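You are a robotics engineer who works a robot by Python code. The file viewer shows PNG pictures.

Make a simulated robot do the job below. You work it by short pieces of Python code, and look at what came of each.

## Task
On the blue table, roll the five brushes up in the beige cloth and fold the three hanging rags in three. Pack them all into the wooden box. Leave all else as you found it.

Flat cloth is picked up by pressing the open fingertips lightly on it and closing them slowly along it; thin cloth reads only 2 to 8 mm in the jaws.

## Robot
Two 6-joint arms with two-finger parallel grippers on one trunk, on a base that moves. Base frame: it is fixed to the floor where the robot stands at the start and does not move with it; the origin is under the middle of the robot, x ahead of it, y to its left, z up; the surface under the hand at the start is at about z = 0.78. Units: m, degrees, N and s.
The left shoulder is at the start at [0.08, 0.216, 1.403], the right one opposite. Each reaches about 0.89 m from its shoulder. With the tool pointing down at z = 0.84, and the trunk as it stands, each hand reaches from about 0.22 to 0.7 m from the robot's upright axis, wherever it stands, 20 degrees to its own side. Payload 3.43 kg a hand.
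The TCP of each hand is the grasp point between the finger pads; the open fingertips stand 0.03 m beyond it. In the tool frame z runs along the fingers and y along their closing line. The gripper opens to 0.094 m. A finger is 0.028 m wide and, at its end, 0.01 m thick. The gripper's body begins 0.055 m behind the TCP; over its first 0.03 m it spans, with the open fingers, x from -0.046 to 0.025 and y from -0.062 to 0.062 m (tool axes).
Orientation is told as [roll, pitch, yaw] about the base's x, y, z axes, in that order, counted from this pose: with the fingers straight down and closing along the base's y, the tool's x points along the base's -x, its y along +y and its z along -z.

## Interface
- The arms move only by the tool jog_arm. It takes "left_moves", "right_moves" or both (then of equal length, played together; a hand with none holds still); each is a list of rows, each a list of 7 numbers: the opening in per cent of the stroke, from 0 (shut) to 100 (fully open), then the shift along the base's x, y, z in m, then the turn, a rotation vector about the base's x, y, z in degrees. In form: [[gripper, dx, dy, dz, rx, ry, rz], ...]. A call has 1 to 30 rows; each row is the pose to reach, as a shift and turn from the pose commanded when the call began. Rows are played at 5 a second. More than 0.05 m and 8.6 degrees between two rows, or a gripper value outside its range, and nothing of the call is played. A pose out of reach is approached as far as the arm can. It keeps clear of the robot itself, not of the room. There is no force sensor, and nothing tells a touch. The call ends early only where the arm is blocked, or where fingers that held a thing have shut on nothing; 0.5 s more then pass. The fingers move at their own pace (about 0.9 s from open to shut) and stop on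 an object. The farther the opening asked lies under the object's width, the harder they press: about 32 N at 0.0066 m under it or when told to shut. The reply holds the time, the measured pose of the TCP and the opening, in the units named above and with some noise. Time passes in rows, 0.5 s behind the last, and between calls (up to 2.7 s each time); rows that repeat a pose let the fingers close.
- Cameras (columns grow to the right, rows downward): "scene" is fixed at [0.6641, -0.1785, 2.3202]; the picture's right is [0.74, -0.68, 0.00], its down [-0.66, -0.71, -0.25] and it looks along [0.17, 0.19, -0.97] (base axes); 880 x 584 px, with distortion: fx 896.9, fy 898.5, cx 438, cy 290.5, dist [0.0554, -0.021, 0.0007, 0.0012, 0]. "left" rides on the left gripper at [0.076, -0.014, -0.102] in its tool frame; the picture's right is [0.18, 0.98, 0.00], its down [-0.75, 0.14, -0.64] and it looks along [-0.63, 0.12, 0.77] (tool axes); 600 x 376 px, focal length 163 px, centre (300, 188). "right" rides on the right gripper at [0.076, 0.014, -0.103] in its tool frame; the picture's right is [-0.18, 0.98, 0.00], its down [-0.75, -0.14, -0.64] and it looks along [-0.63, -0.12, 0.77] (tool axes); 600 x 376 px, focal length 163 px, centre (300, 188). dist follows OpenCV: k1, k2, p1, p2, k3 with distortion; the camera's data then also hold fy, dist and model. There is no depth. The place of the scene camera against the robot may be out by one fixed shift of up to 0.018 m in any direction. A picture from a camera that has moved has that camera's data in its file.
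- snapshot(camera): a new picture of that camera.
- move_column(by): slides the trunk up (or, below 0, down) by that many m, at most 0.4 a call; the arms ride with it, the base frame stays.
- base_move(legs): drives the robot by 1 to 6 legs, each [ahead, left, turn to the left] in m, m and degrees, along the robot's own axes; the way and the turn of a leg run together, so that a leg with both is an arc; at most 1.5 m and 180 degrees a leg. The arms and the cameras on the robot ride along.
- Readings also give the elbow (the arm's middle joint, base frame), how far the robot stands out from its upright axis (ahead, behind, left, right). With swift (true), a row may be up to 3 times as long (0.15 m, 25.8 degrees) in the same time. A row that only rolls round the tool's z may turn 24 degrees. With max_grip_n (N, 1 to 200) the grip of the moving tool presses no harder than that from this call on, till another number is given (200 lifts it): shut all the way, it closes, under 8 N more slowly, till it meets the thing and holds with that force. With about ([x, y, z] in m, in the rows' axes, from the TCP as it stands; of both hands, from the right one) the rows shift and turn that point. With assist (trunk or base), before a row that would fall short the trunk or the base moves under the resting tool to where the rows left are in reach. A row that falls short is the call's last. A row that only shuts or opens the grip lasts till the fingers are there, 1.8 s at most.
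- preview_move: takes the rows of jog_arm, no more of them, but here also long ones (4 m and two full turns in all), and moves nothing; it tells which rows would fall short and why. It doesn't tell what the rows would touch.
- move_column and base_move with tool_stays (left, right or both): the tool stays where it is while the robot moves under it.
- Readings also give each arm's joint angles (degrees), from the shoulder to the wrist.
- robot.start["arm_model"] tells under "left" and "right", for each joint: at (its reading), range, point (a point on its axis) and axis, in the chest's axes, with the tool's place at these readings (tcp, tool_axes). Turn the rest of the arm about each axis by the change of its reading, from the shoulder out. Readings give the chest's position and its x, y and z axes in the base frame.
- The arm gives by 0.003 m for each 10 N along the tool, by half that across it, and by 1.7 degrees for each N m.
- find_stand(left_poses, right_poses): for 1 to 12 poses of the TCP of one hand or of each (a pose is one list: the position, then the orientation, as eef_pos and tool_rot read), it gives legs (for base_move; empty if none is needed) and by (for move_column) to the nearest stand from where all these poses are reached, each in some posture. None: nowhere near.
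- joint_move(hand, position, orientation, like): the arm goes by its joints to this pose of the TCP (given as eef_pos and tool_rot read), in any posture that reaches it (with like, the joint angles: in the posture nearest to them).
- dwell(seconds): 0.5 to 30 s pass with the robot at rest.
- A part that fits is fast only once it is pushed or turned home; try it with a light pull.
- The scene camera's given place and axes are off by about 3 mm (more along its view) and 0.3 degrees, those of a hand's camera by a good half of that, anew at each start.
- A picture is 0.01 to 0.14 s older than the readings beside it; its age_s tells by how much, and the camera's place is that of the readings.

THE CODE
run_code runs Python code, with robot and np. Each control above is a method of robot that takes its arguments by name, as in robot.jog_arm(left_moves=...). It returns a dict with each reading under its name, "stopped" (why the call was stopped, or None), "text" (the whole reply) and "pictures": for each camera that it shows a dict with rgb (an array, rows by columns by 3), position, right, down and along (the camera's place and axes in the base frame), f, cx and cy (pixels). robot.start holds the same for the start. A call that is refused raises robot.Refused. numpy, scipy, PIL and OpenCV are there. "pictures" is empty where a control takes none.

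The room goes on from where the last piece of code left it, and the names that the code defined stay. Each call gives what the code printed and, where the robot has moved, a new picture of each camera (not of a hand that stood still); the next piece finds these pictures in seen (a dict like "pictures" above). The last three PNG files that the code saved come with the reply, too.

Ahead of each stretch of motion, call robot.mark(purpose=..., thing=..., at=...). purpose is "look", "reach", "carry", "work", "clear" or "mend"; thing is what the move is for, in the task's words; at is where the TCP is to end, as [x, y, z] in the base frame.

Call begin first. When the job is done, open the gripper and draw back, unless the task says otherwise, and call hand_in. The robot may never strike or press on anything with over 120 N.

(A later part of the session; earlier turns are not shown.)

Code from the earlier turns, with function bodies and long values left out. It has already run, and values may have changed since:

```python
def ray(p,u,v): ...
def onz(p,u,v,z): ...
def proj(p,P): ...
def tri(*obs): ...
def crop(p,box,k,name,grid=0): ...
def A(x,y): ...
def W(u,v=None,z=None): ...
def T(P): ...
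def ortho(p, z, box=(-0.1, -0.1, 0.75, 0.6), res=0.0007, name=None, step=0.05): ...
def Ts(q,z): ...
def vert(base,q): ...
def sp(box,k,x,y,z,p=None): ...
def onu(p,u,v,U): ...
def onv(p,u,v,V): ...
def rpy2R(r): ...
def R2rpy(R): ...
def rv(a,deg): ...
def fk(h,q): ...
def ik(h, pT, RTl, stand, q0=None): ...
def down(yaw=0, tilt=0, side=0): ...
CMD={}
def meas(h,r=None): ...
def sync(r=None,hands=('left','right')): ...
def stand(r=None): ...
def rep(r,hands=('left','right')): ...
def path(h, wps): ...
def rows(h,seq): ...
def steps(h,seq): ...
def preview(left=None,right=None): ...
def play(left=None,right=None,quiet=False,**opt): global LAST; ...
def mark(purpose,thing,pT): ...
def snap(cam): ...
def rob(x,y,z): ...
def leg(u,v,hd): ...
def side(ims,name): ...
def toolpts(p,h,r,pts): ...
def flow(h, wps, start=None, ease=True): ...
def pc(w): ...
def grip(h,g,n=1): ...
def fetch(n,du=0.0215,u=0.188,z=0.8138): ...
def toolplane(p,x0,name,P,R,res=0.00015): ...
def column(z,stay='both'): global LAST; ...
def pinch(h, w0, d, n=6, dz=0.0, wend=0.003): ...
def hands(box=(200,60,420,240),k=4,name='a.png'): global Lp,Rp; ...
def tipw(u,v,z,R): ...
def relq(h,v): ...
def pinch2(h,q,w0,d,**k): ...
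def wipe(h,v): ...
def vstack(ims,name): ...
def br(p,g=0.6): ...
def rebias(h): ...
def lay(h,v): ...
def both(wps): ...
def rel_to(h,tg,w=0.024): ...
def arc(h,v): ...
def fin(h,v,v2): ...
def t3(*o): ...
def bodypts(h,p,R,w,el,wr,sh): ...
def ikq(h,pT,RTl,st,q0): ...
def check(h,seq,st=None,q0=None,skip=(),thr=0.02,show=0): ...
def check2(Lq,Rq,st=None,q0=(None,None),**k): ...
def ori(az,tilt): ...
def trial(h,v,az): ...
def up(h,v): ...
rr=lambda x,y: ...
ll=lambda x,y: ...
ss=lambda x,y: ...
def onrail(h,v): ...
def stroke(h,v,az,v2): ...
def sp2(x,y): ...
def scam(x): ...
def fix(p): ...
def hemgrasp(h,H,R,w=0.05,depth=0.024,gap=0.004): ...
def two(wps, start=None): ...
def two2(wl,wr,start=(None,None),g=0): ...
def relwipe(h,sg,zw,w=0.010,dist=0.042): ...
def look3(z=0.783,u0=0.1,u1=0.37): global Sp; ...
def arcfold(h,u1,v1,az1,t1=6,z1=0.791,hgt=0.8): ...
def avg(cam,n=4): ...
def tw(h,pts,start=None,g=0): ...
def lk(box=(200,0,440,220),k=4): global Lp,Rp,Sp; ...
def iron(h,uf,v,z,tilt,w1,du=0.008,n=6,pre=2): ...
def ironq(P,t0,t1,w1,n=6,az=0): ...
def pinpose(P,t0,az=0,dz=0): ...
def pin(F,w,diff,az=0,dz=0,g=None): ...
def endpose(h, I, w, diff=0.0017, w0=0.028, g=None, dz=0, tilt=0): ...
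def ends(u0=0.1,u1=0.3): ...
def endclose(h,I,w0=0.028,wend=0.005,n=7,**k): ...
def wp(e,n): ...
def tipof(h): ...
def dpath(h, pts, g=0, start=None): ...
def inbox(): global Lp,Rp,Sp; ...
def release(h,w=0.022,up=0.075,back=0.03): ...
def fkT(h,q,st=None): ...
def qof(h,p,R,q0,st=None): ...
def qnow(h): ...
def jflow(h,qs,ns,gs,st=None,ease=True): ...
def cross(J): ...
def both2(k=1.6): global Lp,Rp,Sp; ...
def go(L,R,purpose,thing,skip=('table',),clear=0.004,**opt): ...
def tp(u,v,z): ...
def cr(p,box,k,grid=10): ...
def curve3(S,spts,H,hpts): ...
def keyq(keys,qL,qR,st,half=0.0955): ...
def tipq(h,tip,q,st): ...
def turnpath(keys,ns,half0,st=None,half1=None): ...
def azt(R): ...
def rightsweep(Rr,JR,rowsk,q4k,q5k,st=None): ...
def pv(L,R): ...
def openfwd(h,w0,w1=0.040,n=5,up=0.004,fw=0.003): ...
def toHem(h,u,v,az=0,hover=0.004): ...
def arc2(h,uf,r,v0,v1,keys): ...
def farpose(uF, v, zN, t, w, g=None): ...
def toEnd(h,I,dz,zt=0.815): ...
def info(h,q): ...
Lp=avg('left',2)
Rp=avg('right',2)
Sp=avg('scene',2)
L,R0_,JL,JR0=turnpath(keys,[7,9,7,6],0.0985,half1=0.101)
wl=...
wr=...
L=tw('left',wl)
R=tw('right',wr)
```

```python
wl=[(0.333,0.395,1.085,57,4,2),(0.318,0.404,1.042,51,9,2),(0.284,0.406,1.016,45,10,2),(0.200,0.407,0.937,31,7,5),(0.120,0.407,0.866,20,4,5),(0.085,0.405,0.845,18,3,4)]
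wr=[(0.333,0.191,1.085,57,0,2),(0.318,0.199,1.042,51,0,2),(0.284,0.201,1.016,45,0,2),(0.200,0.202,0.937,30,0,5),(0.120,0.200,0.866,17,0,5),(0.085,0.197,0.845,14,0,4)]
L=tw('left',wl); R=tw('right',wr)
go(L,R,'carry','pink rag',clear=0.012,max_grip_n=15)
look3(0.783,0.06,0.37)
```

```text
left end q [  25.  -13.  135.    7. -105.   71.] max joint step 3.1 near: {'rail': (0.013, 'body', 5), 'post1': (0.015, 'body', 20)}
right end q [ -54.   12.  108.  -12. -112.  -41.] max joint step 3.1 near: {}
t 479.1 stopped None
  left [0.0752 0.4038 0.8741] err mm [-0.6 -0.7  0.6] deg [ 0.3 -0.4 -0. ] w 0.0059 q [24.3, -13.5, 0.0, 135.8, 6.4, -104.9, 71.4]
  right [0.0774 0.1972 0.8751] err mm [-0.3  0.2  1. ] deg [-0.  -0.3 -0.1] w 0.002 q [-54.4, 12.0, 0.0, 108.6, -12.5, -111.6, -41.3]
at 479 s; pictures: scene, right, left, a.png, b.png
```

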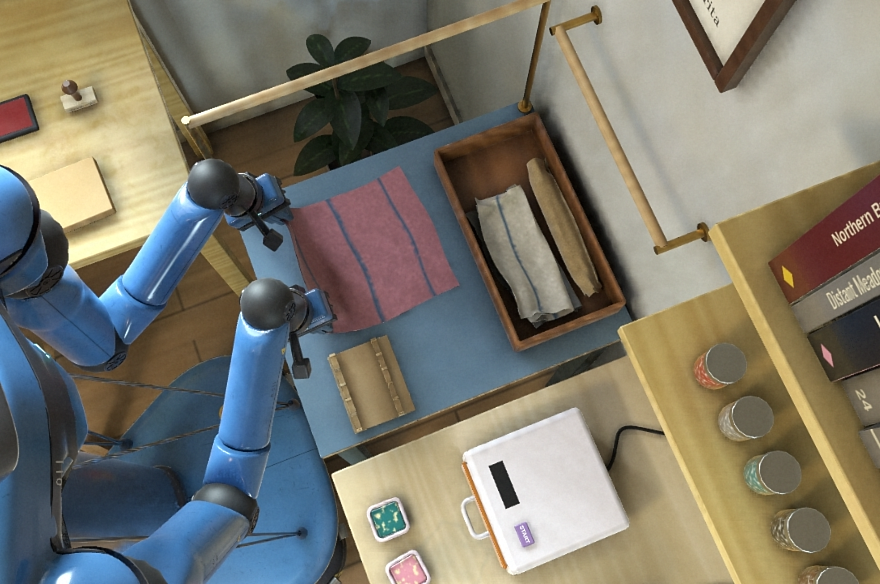

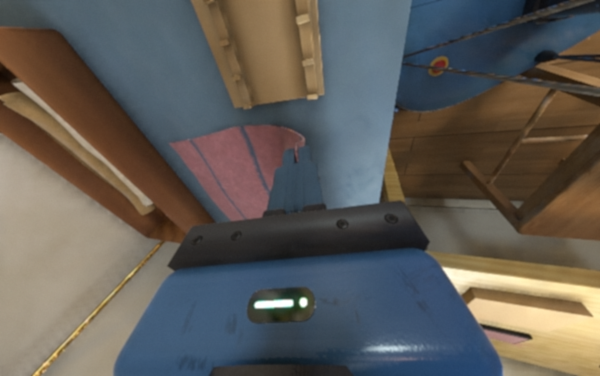

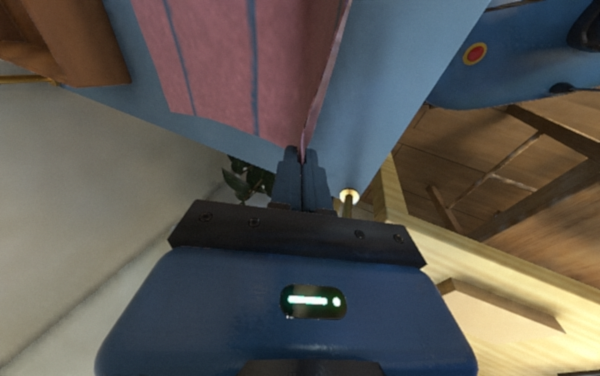

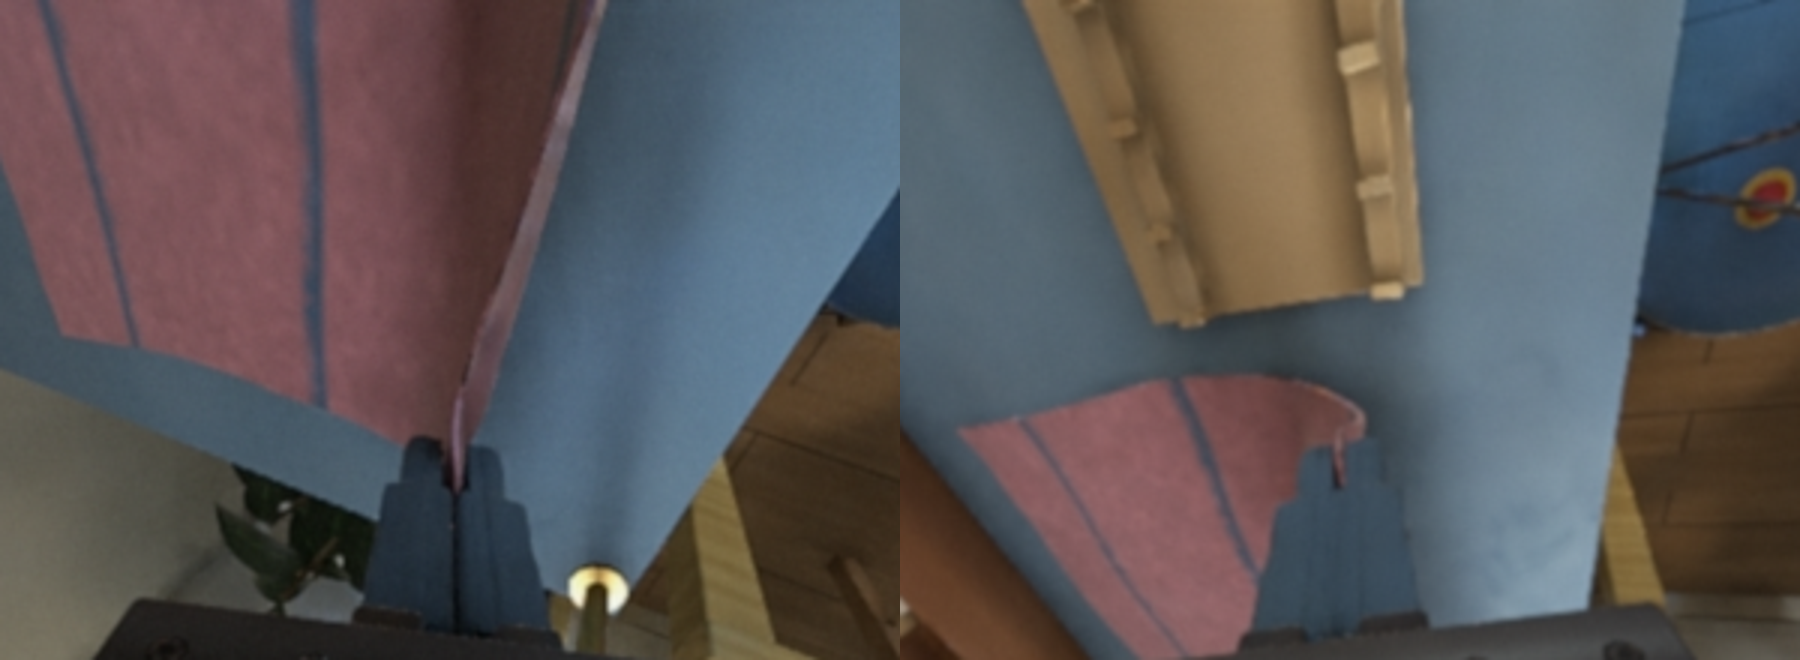

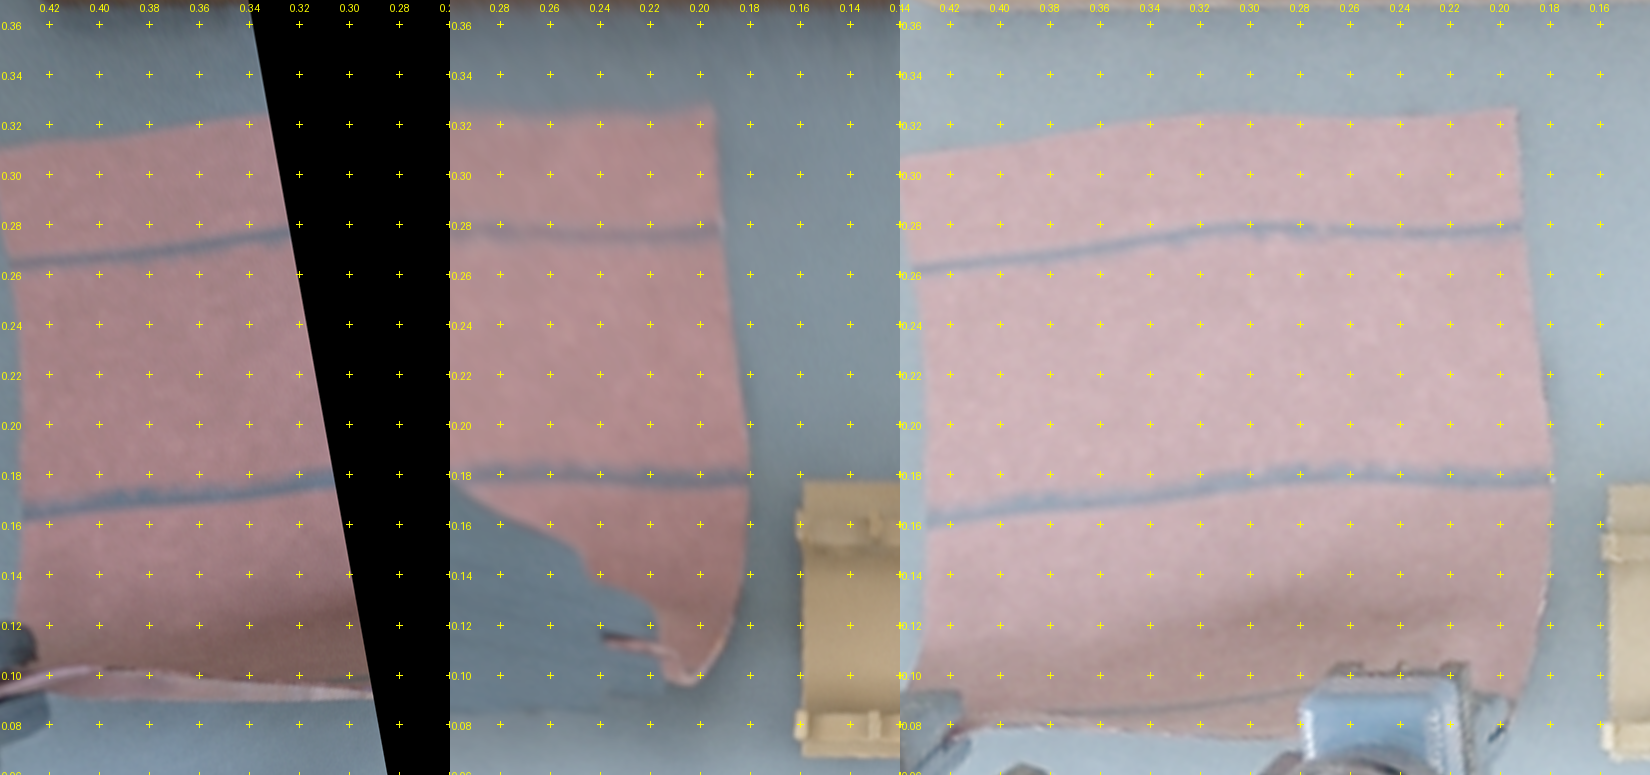

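```python
L=tw('left',[(0.110,0.407,0.832,14,4,4),(0.137,0.408,0.815,9,5,4),(0.160,0.409,0.791,4,5,5)])
R=tw('right',[(0.128,0.198,0.840,12,2,4),(0.166,0.200,0.821,7,4,4),(0.195,0.201,0.791,2,5,5)])
go(L,R,'work','pink rag',max_grip_n=15)
def look3(z=0.783,u0=0.1,u1=0.37):
    global Sp
    Sp=snap('scene'); hands((150,0,450,220),3,'a.png')
    ims=[ortho(br(p),z,box=b,res=0.0004,step=0.02) for p,b in ((Lp,(u0,0.28,u1,0.46)),(Rp,(u0,0.14,u1,0.32)),(br(Sp),(u0,0.16,u1,0.46)))]
    side(ims,'b.png')
look3(0.785,0.08,0.35)
```

```text
left end q [  17.    4.  110.    1. -110.   79.] max joint step 2.4 near: {'post1': (0.016, 'body', 3)}
right end q [ -40.   27.   77.   -1. -102.  -55.] max joint step 3.1 near: {}
t 482.3 stopped None
  left [0.1579 0.4086 0.8214] err mm [ 0.  -0.3  0.5] deg [ 0.2 -0.2 -0.3] w 0.0059 q [16.9, 3.8, 0.0, 110.0, 0.7, -109.6, 78.2]
  right [0.1935 0.2013 0.8219] err mm [-0.5  0.4  0.9] deg [ 0.1 -0.2 -0.3] w 0.002 q [-40.1, 27.1, 0.0, 77.0, -1.2, -102.3, -55.1]
at 482 s; pictures: scene, right, left, a.png, b.png
```

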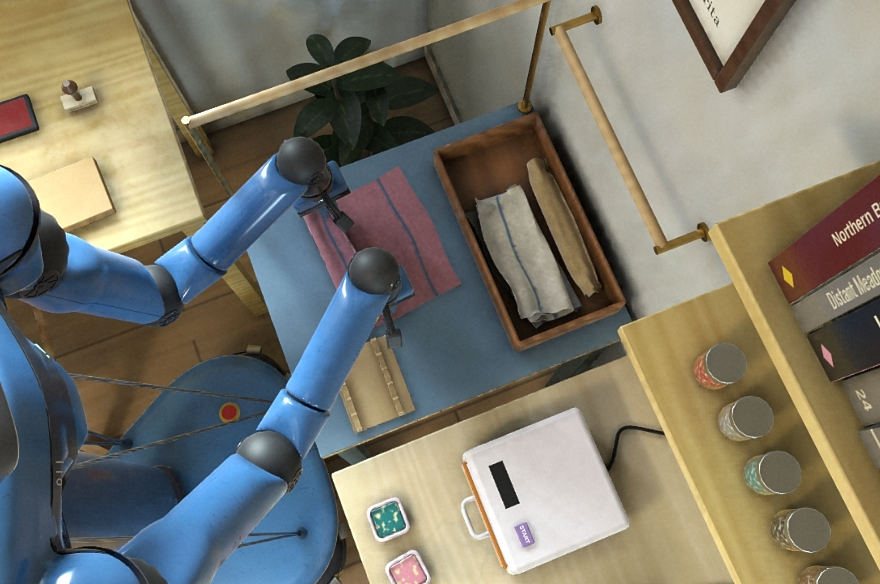

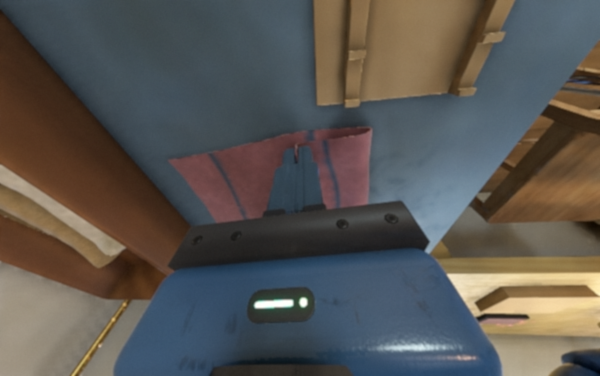

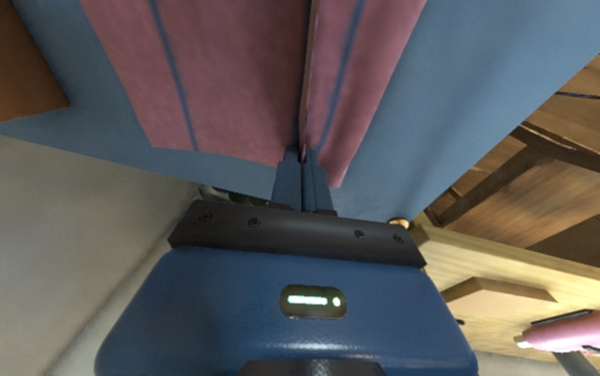

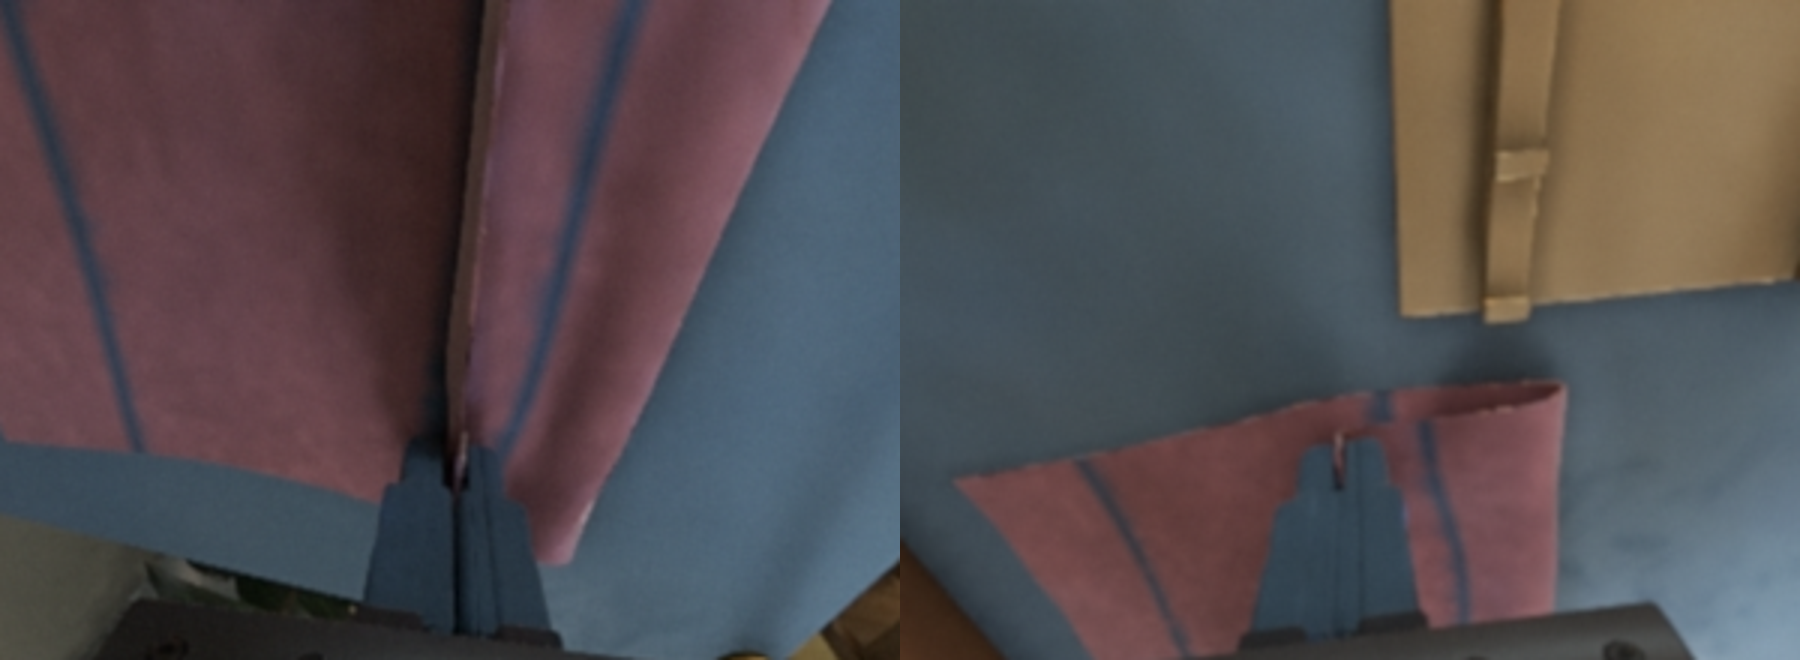

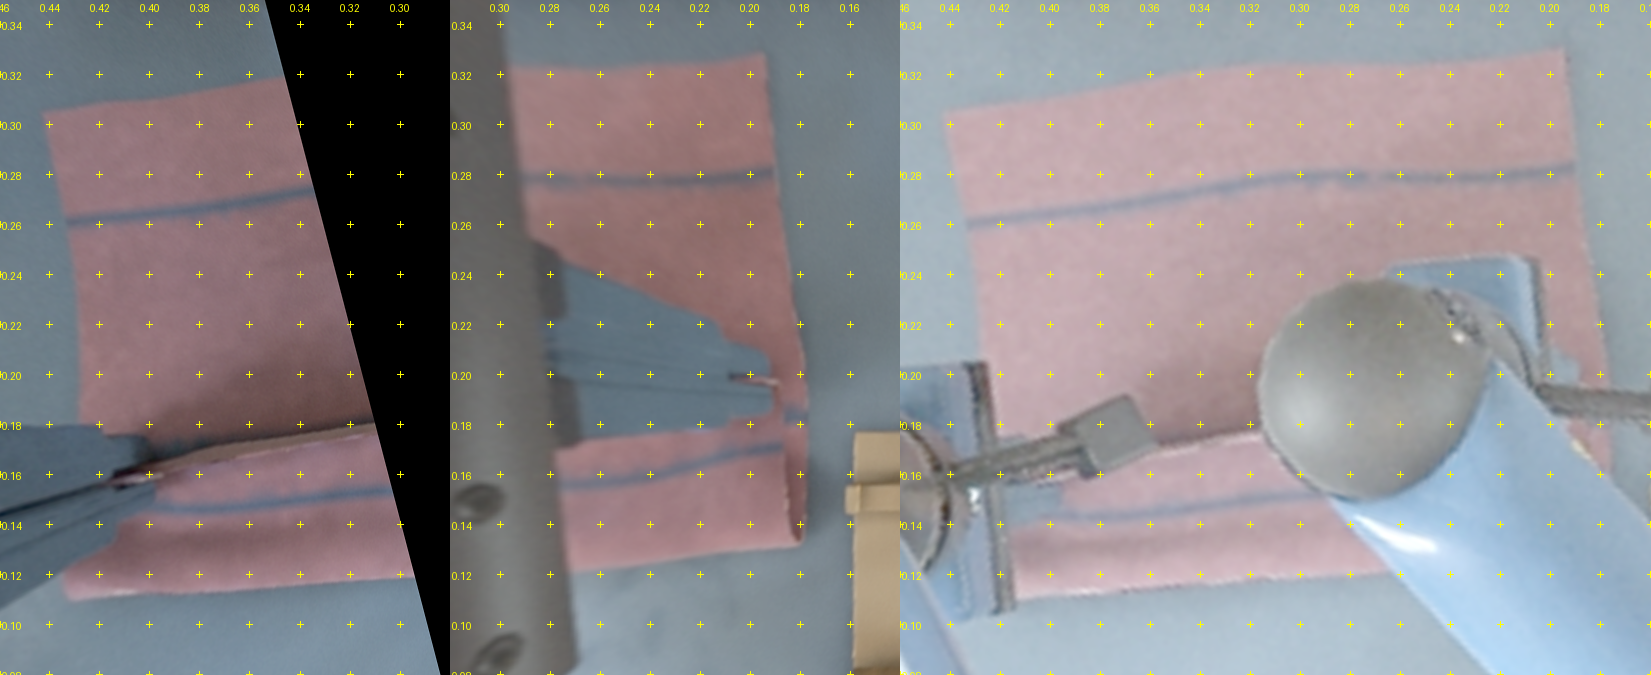

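```python
def openfwd(h,w0,w1=0.040,n=5,up=0.004,fw=0.003,az=0):
    p,R=CMD[h]; q=[]; e=np.array([np.cos(np.radians(az)),np.sin(np.radians(az)),0])
    for i in range(1,n+2):
        w=w0+(w1-w0)*min(1,i/n); f=min(1,max(0,(i-0.8)/n)); wl=w0+(w1-w0)*f
        q.append((p+e*((wl-w0)/2+fw*f)+[0,0,up*f],R,pc(w)))
    return q
L=openfwd('left',0.0059,0.044,fw=0.005,az=5); R=openfwd('right',0.002,0.038,fw=0.003,az=5)
go(L,R,'clear','pink rag',max_grip_n=200)
look3(0.785,0.08,0.35)
```

```text
left end q [  16.    8.  106.    1. -110.   79.] max joint step 0.8 near: {}
right end q [ -39.   30.   72.   -1. -101.  -57.] max joint step 0.9 near: {}
t 484.1 stopped None
  left [0.1822 0.4109 0.8256] err mm [ 0.4 -0.   0.7] deg [ 0.2 -0.1 -0.3] w 0.0437 q [16.2, 7.6, 0.0, 106.1, 0.7, -109.6, 78.9]
  right [0.2152 0.2032 0.8257] err mm [0.3 0.4 0.7] deg [-0.1 -0.  -0.3] w 0.0378 q [-38.8, 30.4, 0.0, 72.2, -1.2, -101.0, -56.3]
at 484 s; pictures: scene, right, left, a.png, b.png
```

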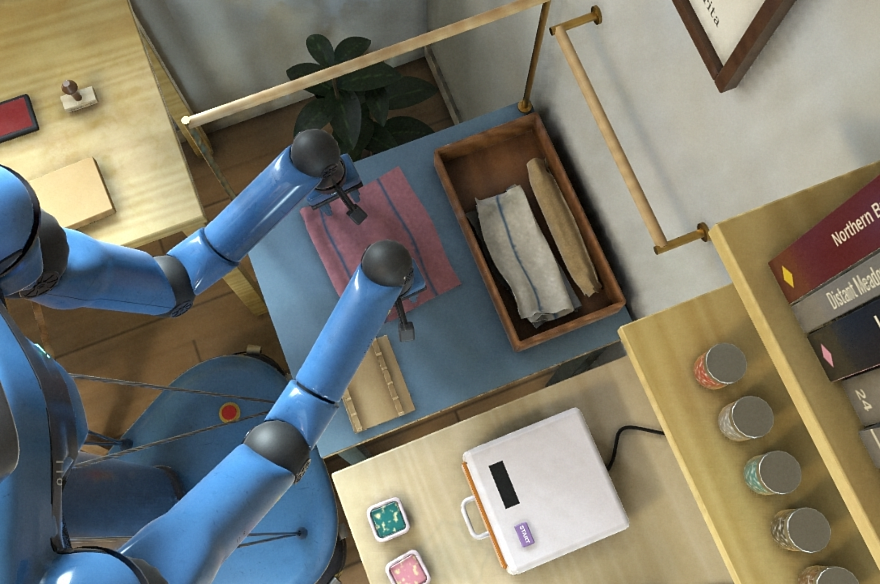

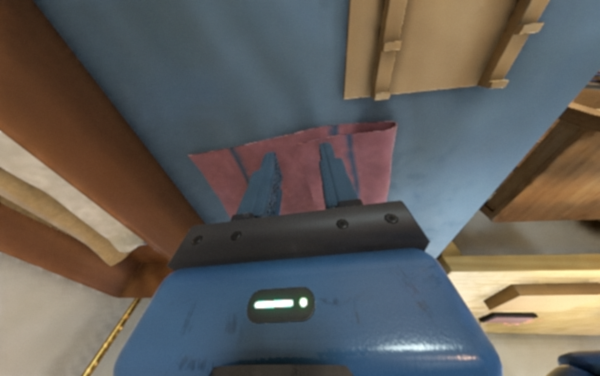

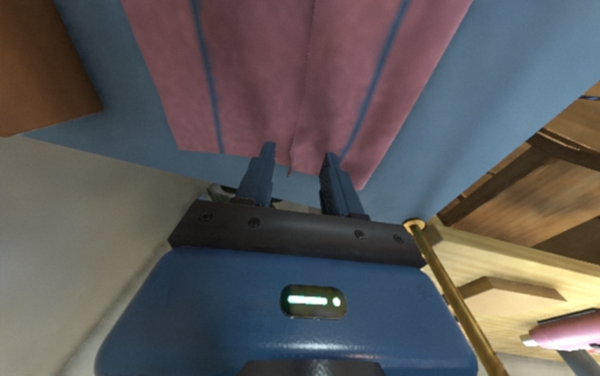

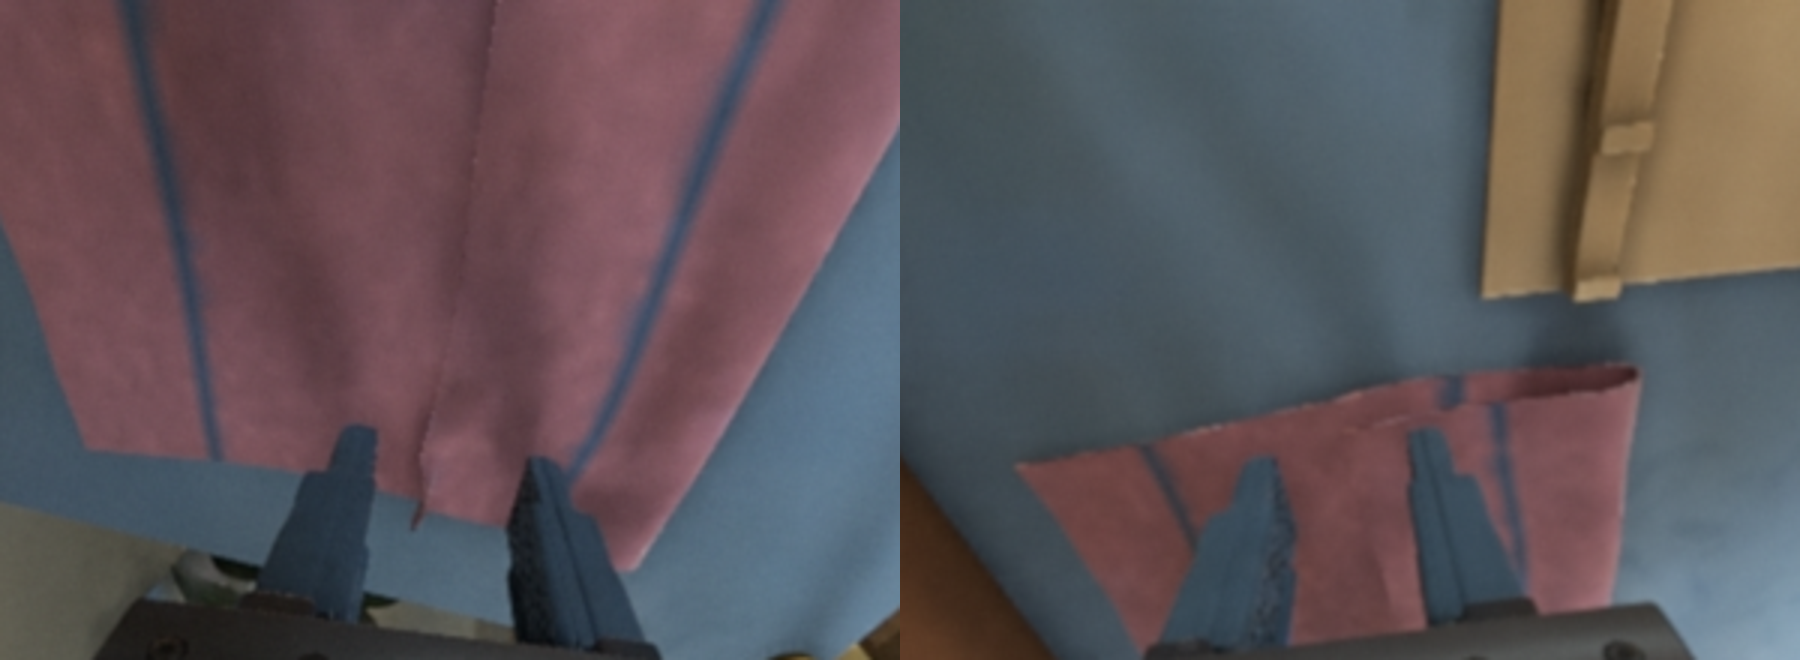

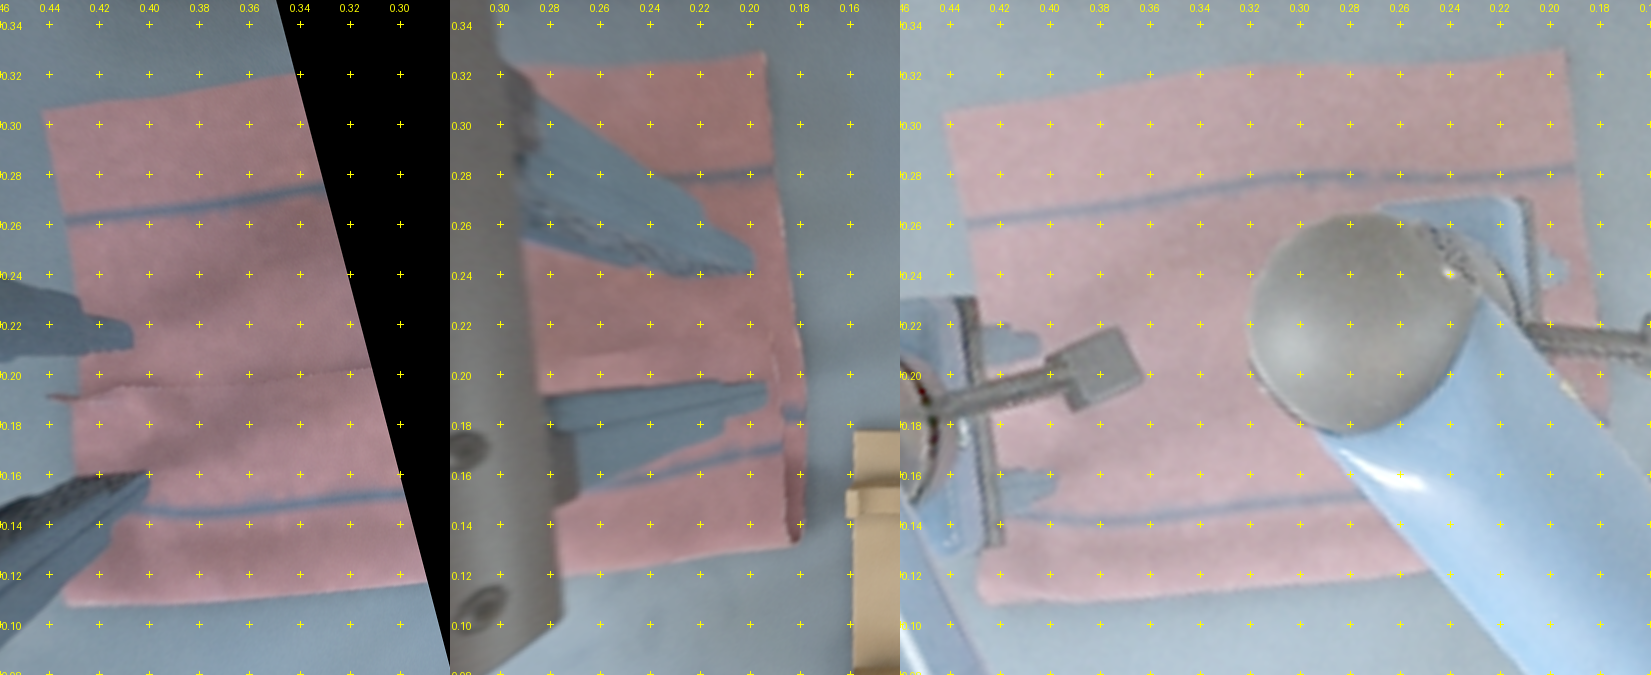

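```python
L=toHem('left',0.299,0.420,az=7); R=toHem('right',0.318,0.2115,az=6)
go(L,R,'reach','pink rag',max_grip_n=200)
look3(0.782,0.10,0.37)
```

```text
left end q [  13.   28.   74.    0. -102.   84.] max joint step 6.3 near: {}
right end q [-33.  60.  13.  -0. -73. -63.] max joint step 10.5 near: {}
t 486.7 stopped None
  left [0.2987 0.4199 0.8142] err mm [-0.3 -0.1  0.6] deg [ 0.3 -0.2 -0.4] w 0.0265 q [13.3, 27.5, 0.0, 74.9, -0.2, -102.0, 83.5]
  right [0.3171 0.2119 0.8147] err mm [-0.9  0.4  1.1] deg [-0.4 -0.2  0. ] w 0.0281 q [-33.4, 57.9, 0.0, 18.6, -0.5, -76.3, -62.8]
at 487 s; pictures: scene, right, left, a.png, b.png
```

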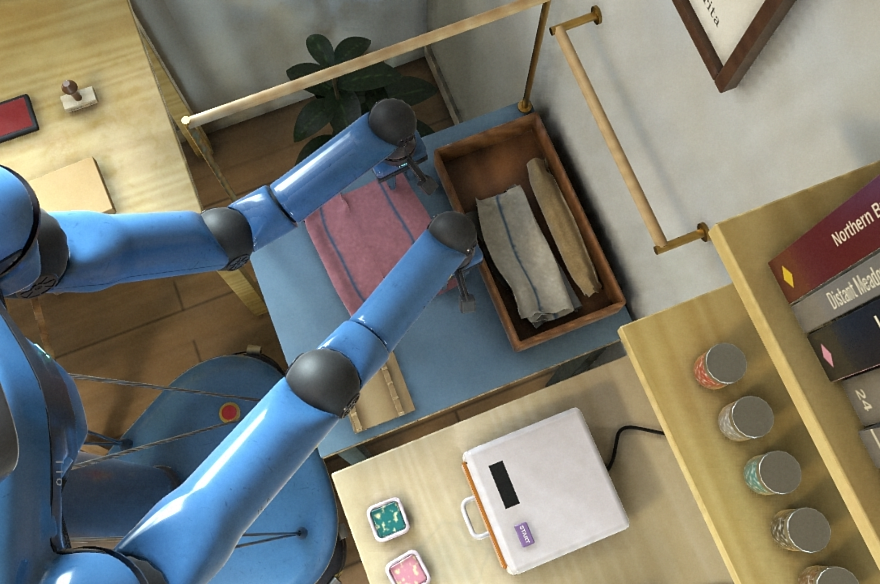

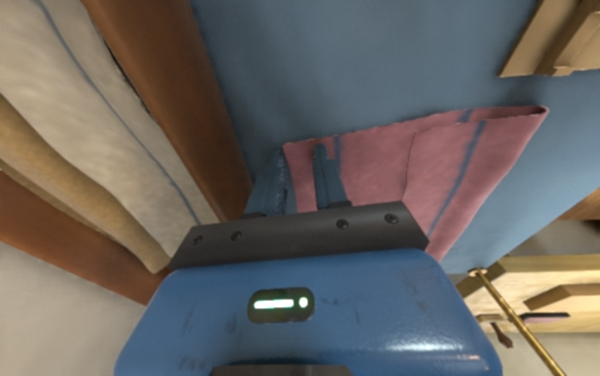

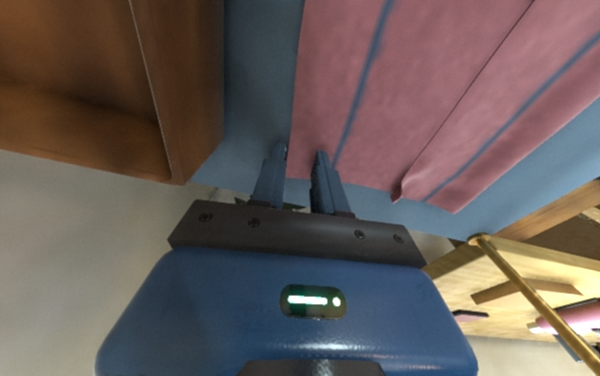

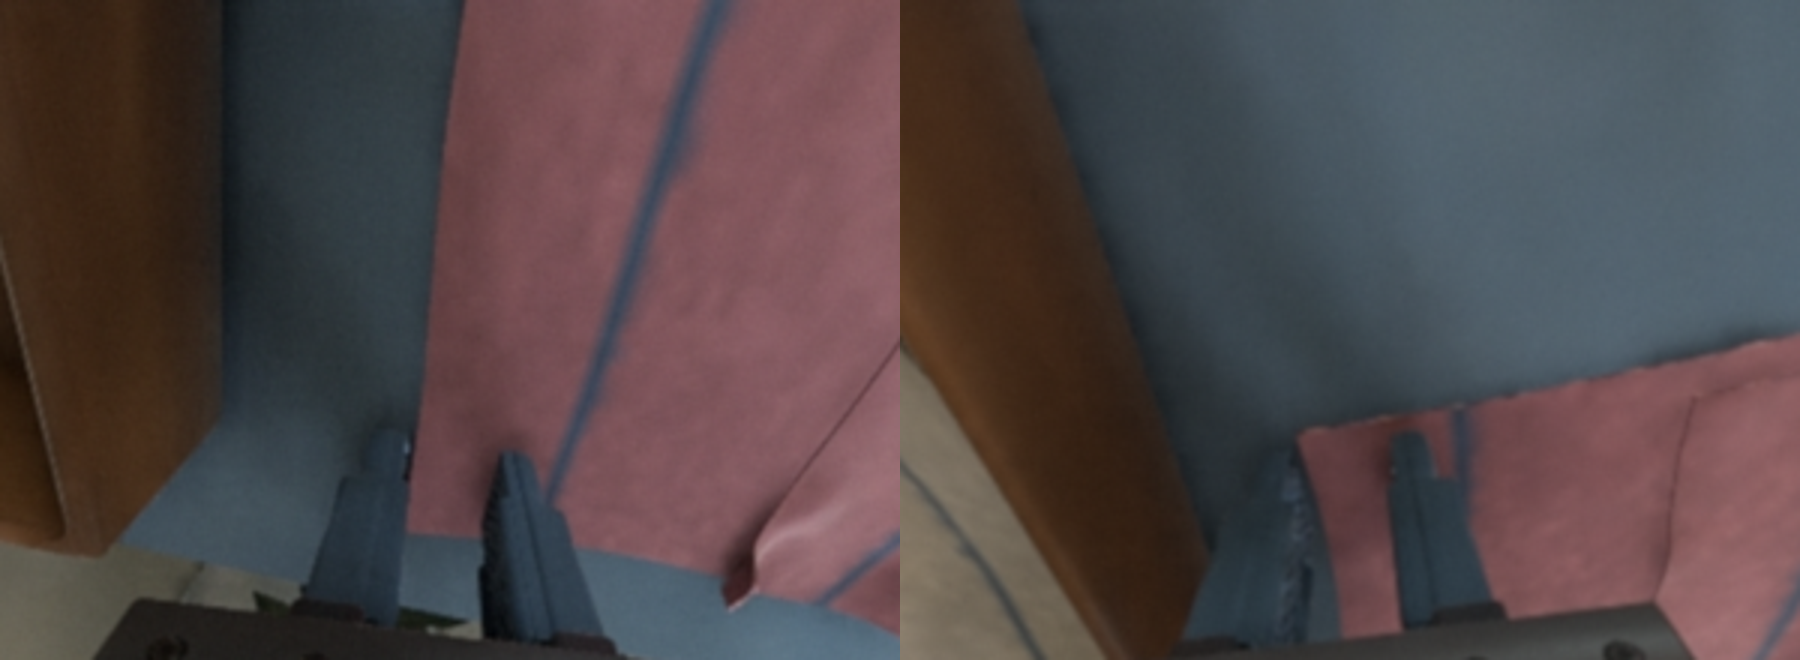

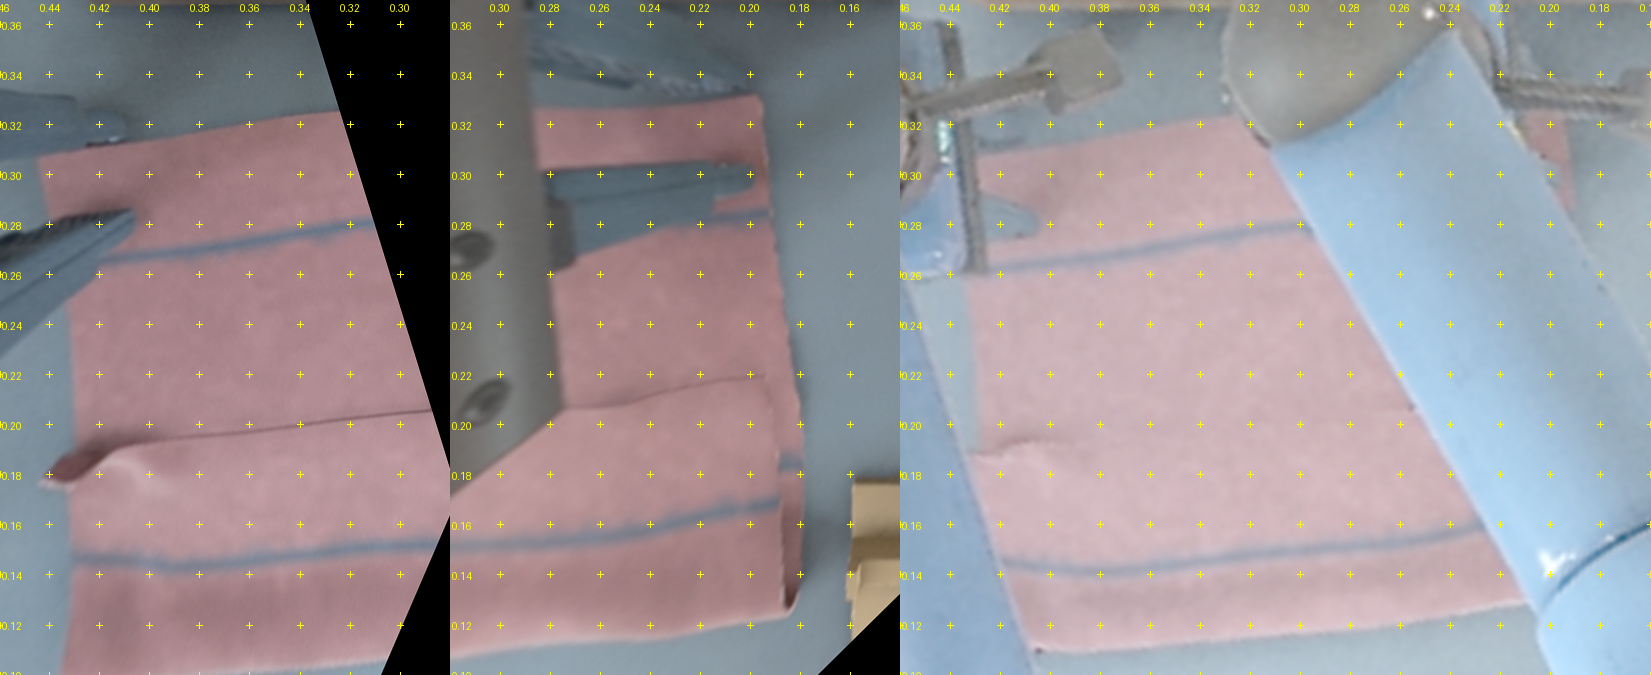

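```python
Q={}
for h,u,v,az,w in (('left',0.2995,0.4205,7,0.0265),('right',0.3185,0.2115,6,0.028)):
    q=flow(h,[([u,v,0.8115],ori(az,0.2),pc(w),1),([u,v,0.8096],ori(az,0.2),pc(w),2)])
    d=-np.array([np.cos(np.radians(az)),np.sin(np.radians(az)),0])
    Q[h]=pinch2(h,q,w,d,wend=0.004)
print(pv(Q['left'],Q['right'])); check('right',Q['right'],skip=('table',),show=1)
print(stand())
```

```text
every row is in reach
    1 [-33.  60.  13.  -0. -73. -63.] el [0.07 0.05 1.14] wr [0.32 0.21 1.02]
    2 [-33.  60.  12.  -0. -72. -63.] el [0.07 0.05 1.14] wr [0.32 0.21 1.02]
    3 [-33.  60.  12.  -0. -72. -63.] el [0.07 0.05 1.14] wr [0.32 0.21 1.02]
    4 [-33.  60.  12.  -0. -72. -63.] el [0.07 0.05 1.14] wr [0.32 0.21 1.02]
    5 [-33.  60.  12.  -0. -73. -63.] el [0.07 0.05 1.14] wr [0.31 0.21 1.01]
    6 [-33.  64.   5.  -0. -69. -63.] el [0.08 0.06 1.16] wr [0.31 0.21 1.01]
    7 [-33.  65.   2.  -0. -67. -63.] el [0.08 0.06 1.17] wr [0.31 0.21 1.01]
    8 [-34.  65.   2.  -0. -67. -63.] el [0.08 0.06 1.17] wr [0.31 0.21 1.01]
  ! right row 9 err 0.0031 [-34.  65.   2.  -0. -67. -63.]
    9 [-34.  65.   2.  -0. -67. -63.] el [0.08 0.06 1.17] wr [0.31 0.21 1.01]
  ! right row 10 err 0.0033 [-34.  65.   2.  -0. -67. -63.]
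    10 [-34.  65.   2.  -0. -67. -63.] el [0.08 0.06 1.17] wr [0.31 0.21 1.01]
  ! right row 11 err 0.0033 [-34.  65.   2.  -0. -67. -63.]
    11 [-34.  65.   2.  -0. -67. -63.] el [0.08 0.06 1.17] wr [0.31 0.21 1.01]
right end q [-34.  65.   2.  -0. -67. -63.] max joint step 7.3 near: {}
(np.float64(-0.28859189040333283), np.float64(0.08616972086197534), np.float64(-0.21307406165874454), np.float64(1.291))
at 487 s; pictures: scene
```

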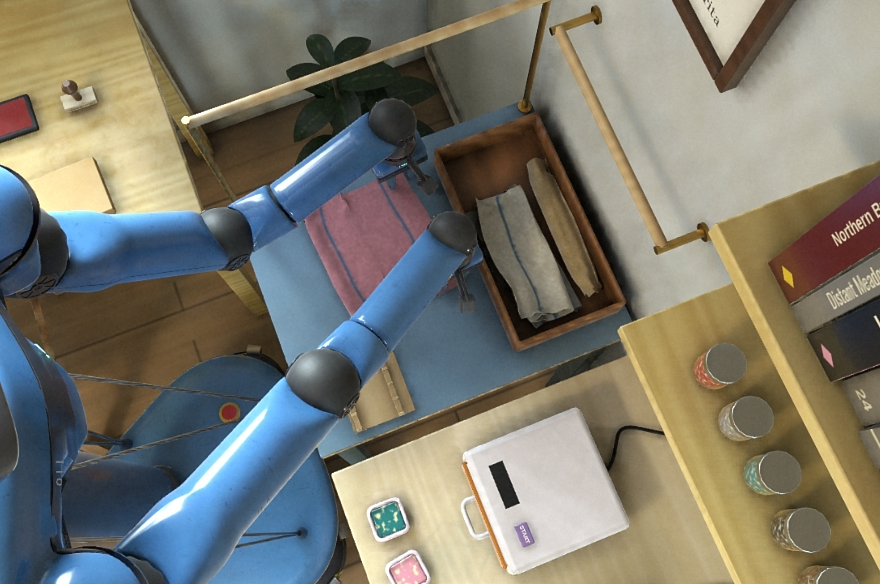

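```python
z0=stand()[3]; mark('reach','pink rag',[0.308,0.2105,0.81])
LAST=robot.move_column(by=-0.0045); print(LAST['stopped'],stand()); 
dz=stand()[3]-z0; print(dz)
for h in ('left','right'): CMD[h]=(CMD[h][0]+[0,0,dz],CMD[h][1])
rep(LAST); print(CMD['left'][0],CMD['right'][0])
```

```text
None (np.float64(-0.2892083546071755), np.float64(0.08582335128279632), np.float64(-0.21307406165874454), np.float64(1.287))
-0.0040000000000000036
t 487.6 stopped None
  left [0.2988 0.42   0.8115] err mm [-0.2 -0.   1.9] deg [ 0.3 -0.2 -0.4] w 0.0265 q [13.3, 27.7, 0.0, 74.9, -0.3, -102.1, 83.5]
  right [0.3168 0.2118 0.8116] err mm [-1.2  0.3  2. ] deg [-0.4 -0.1  0. ] w 0.025 q [-33.3, 58.7, 0.0, 17.1, -0.5, -75.7, -62.8]
[0.299  0.42   0.8096] [0.318  0.2115 0.8096]
at 488 s; pictures: scene, right
```

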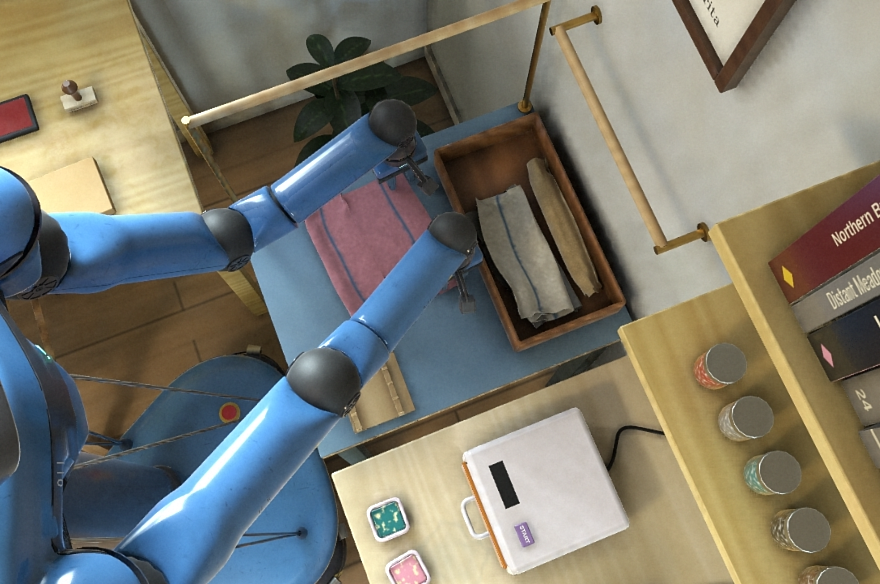

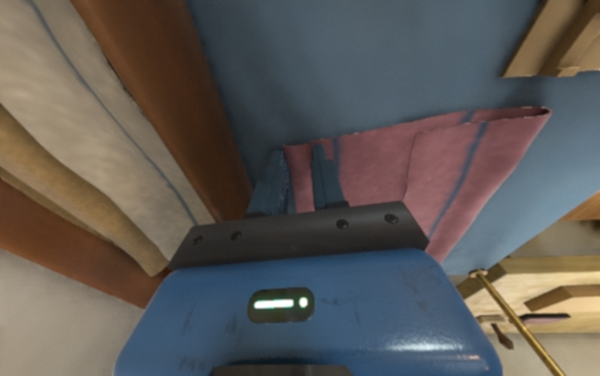

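```python
Q={}
for h,az,w in (('left',7,0.026),('right',6,0.025)):
    d=-np.array([np.cos(np.radians(az)),np.sin(np.radians(az)),0])
    Q[h]=pinch(h,w,d,wend=0.004)
print(pv(Q['left'],Q['right']))
mark('reach','pink rag',Q['right'][-1][0]); play(Q['left'],Q['right'],max_grip_n=15)
lk((200,60,440,220),4)
```

```text
every row is in reach
t 494.6 stopped None
  left [0.2885 0.4179 0.8114] err mm [ 0.4 -0.7  1.8] deg [ 0.2 -0.2 -0.3] w 0.0023 q [13.4, 25.9, 0.0, 77.8, -0.1, -103.3, 83.5]
  right [0.3071 0.2105 0.8116] err mm [-0.5  0.1  2. ] deg [-0.3 -0.1 -0.1] w 0.0023 q [-33.7, 51.9, 0.0, 30.9, -0.4, -82.8, -62.4]
at 495 s; pictures: scene, right, left, a.png
```

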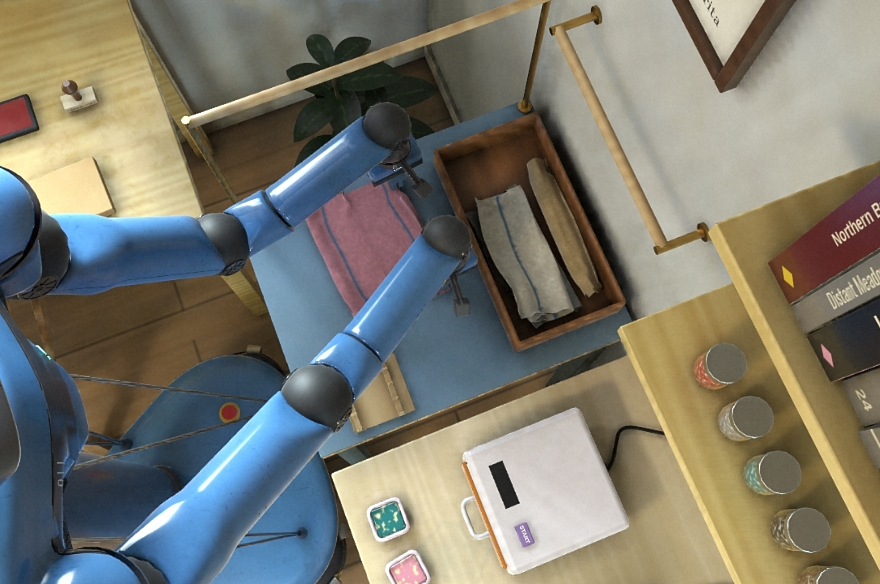

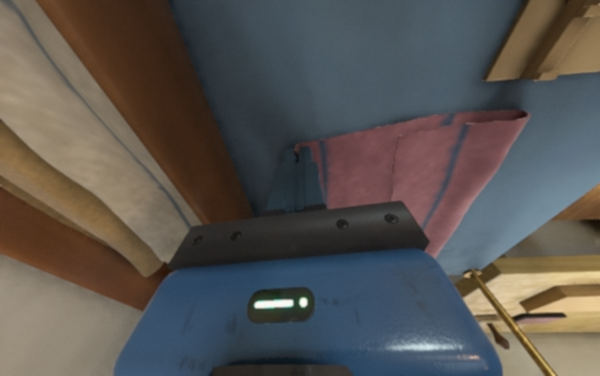

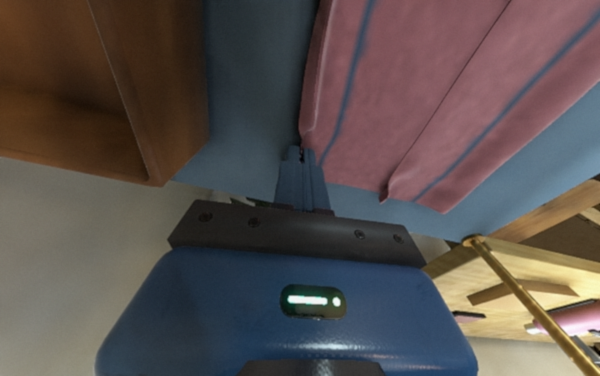

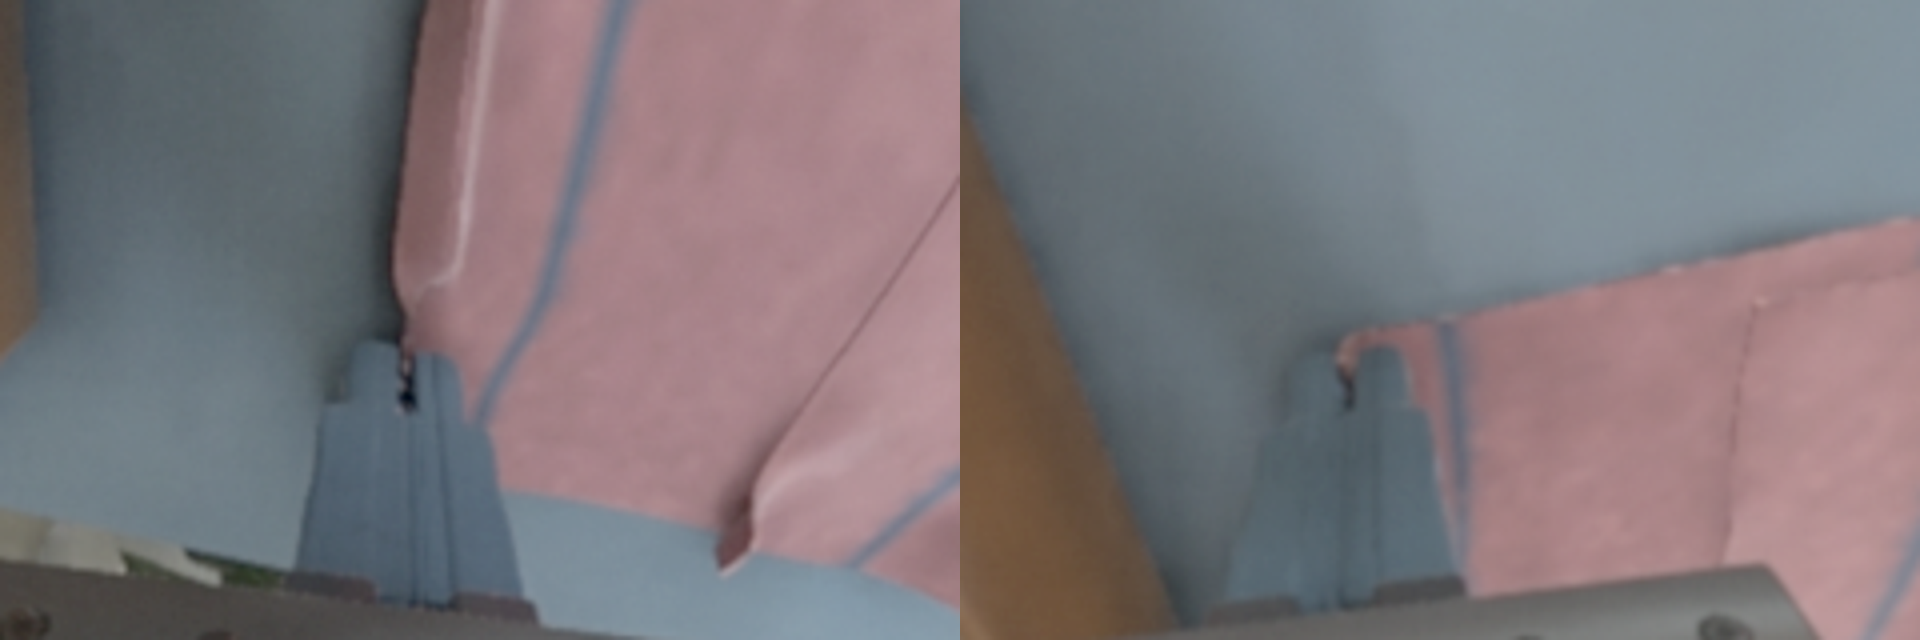

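```python
def arc3(h,uf,r,v0,v1,az,keys):
    return tw(h,[(uf+r*np.cos(np.radians(a)),v0+(v1-v0)*(1-np.cos(np.radians(a)))/1.95,0.783+r*np.sin(np.radians(a)),t,az,n) for a,t,n in keys])
keys2=[(25,4,3),(60,14,3),(95,25,3),(128,34,3),(150,39,3)]
L=arc3('left',0.212,0.0765,0.4185,0.409,7,keys2); R=arc3('right',0.2315,0.076,0.2105,0.2015,6,keys2)
print(pv(L,R)); check2(L,R,skip=('table',),thr=0.03)
```

```text
every row is in reach
left end q [ 24. -19. 129.  11. -72.  74.] max joint step 7.0 near: {'post1': (0.023, 'body', 15)}
right end q [-54.   7. 103. -28. -82. -45.] max joint step 9.4 near: {}
arms apart min 0.06 row 15
at 495 s; pictures: scene
```

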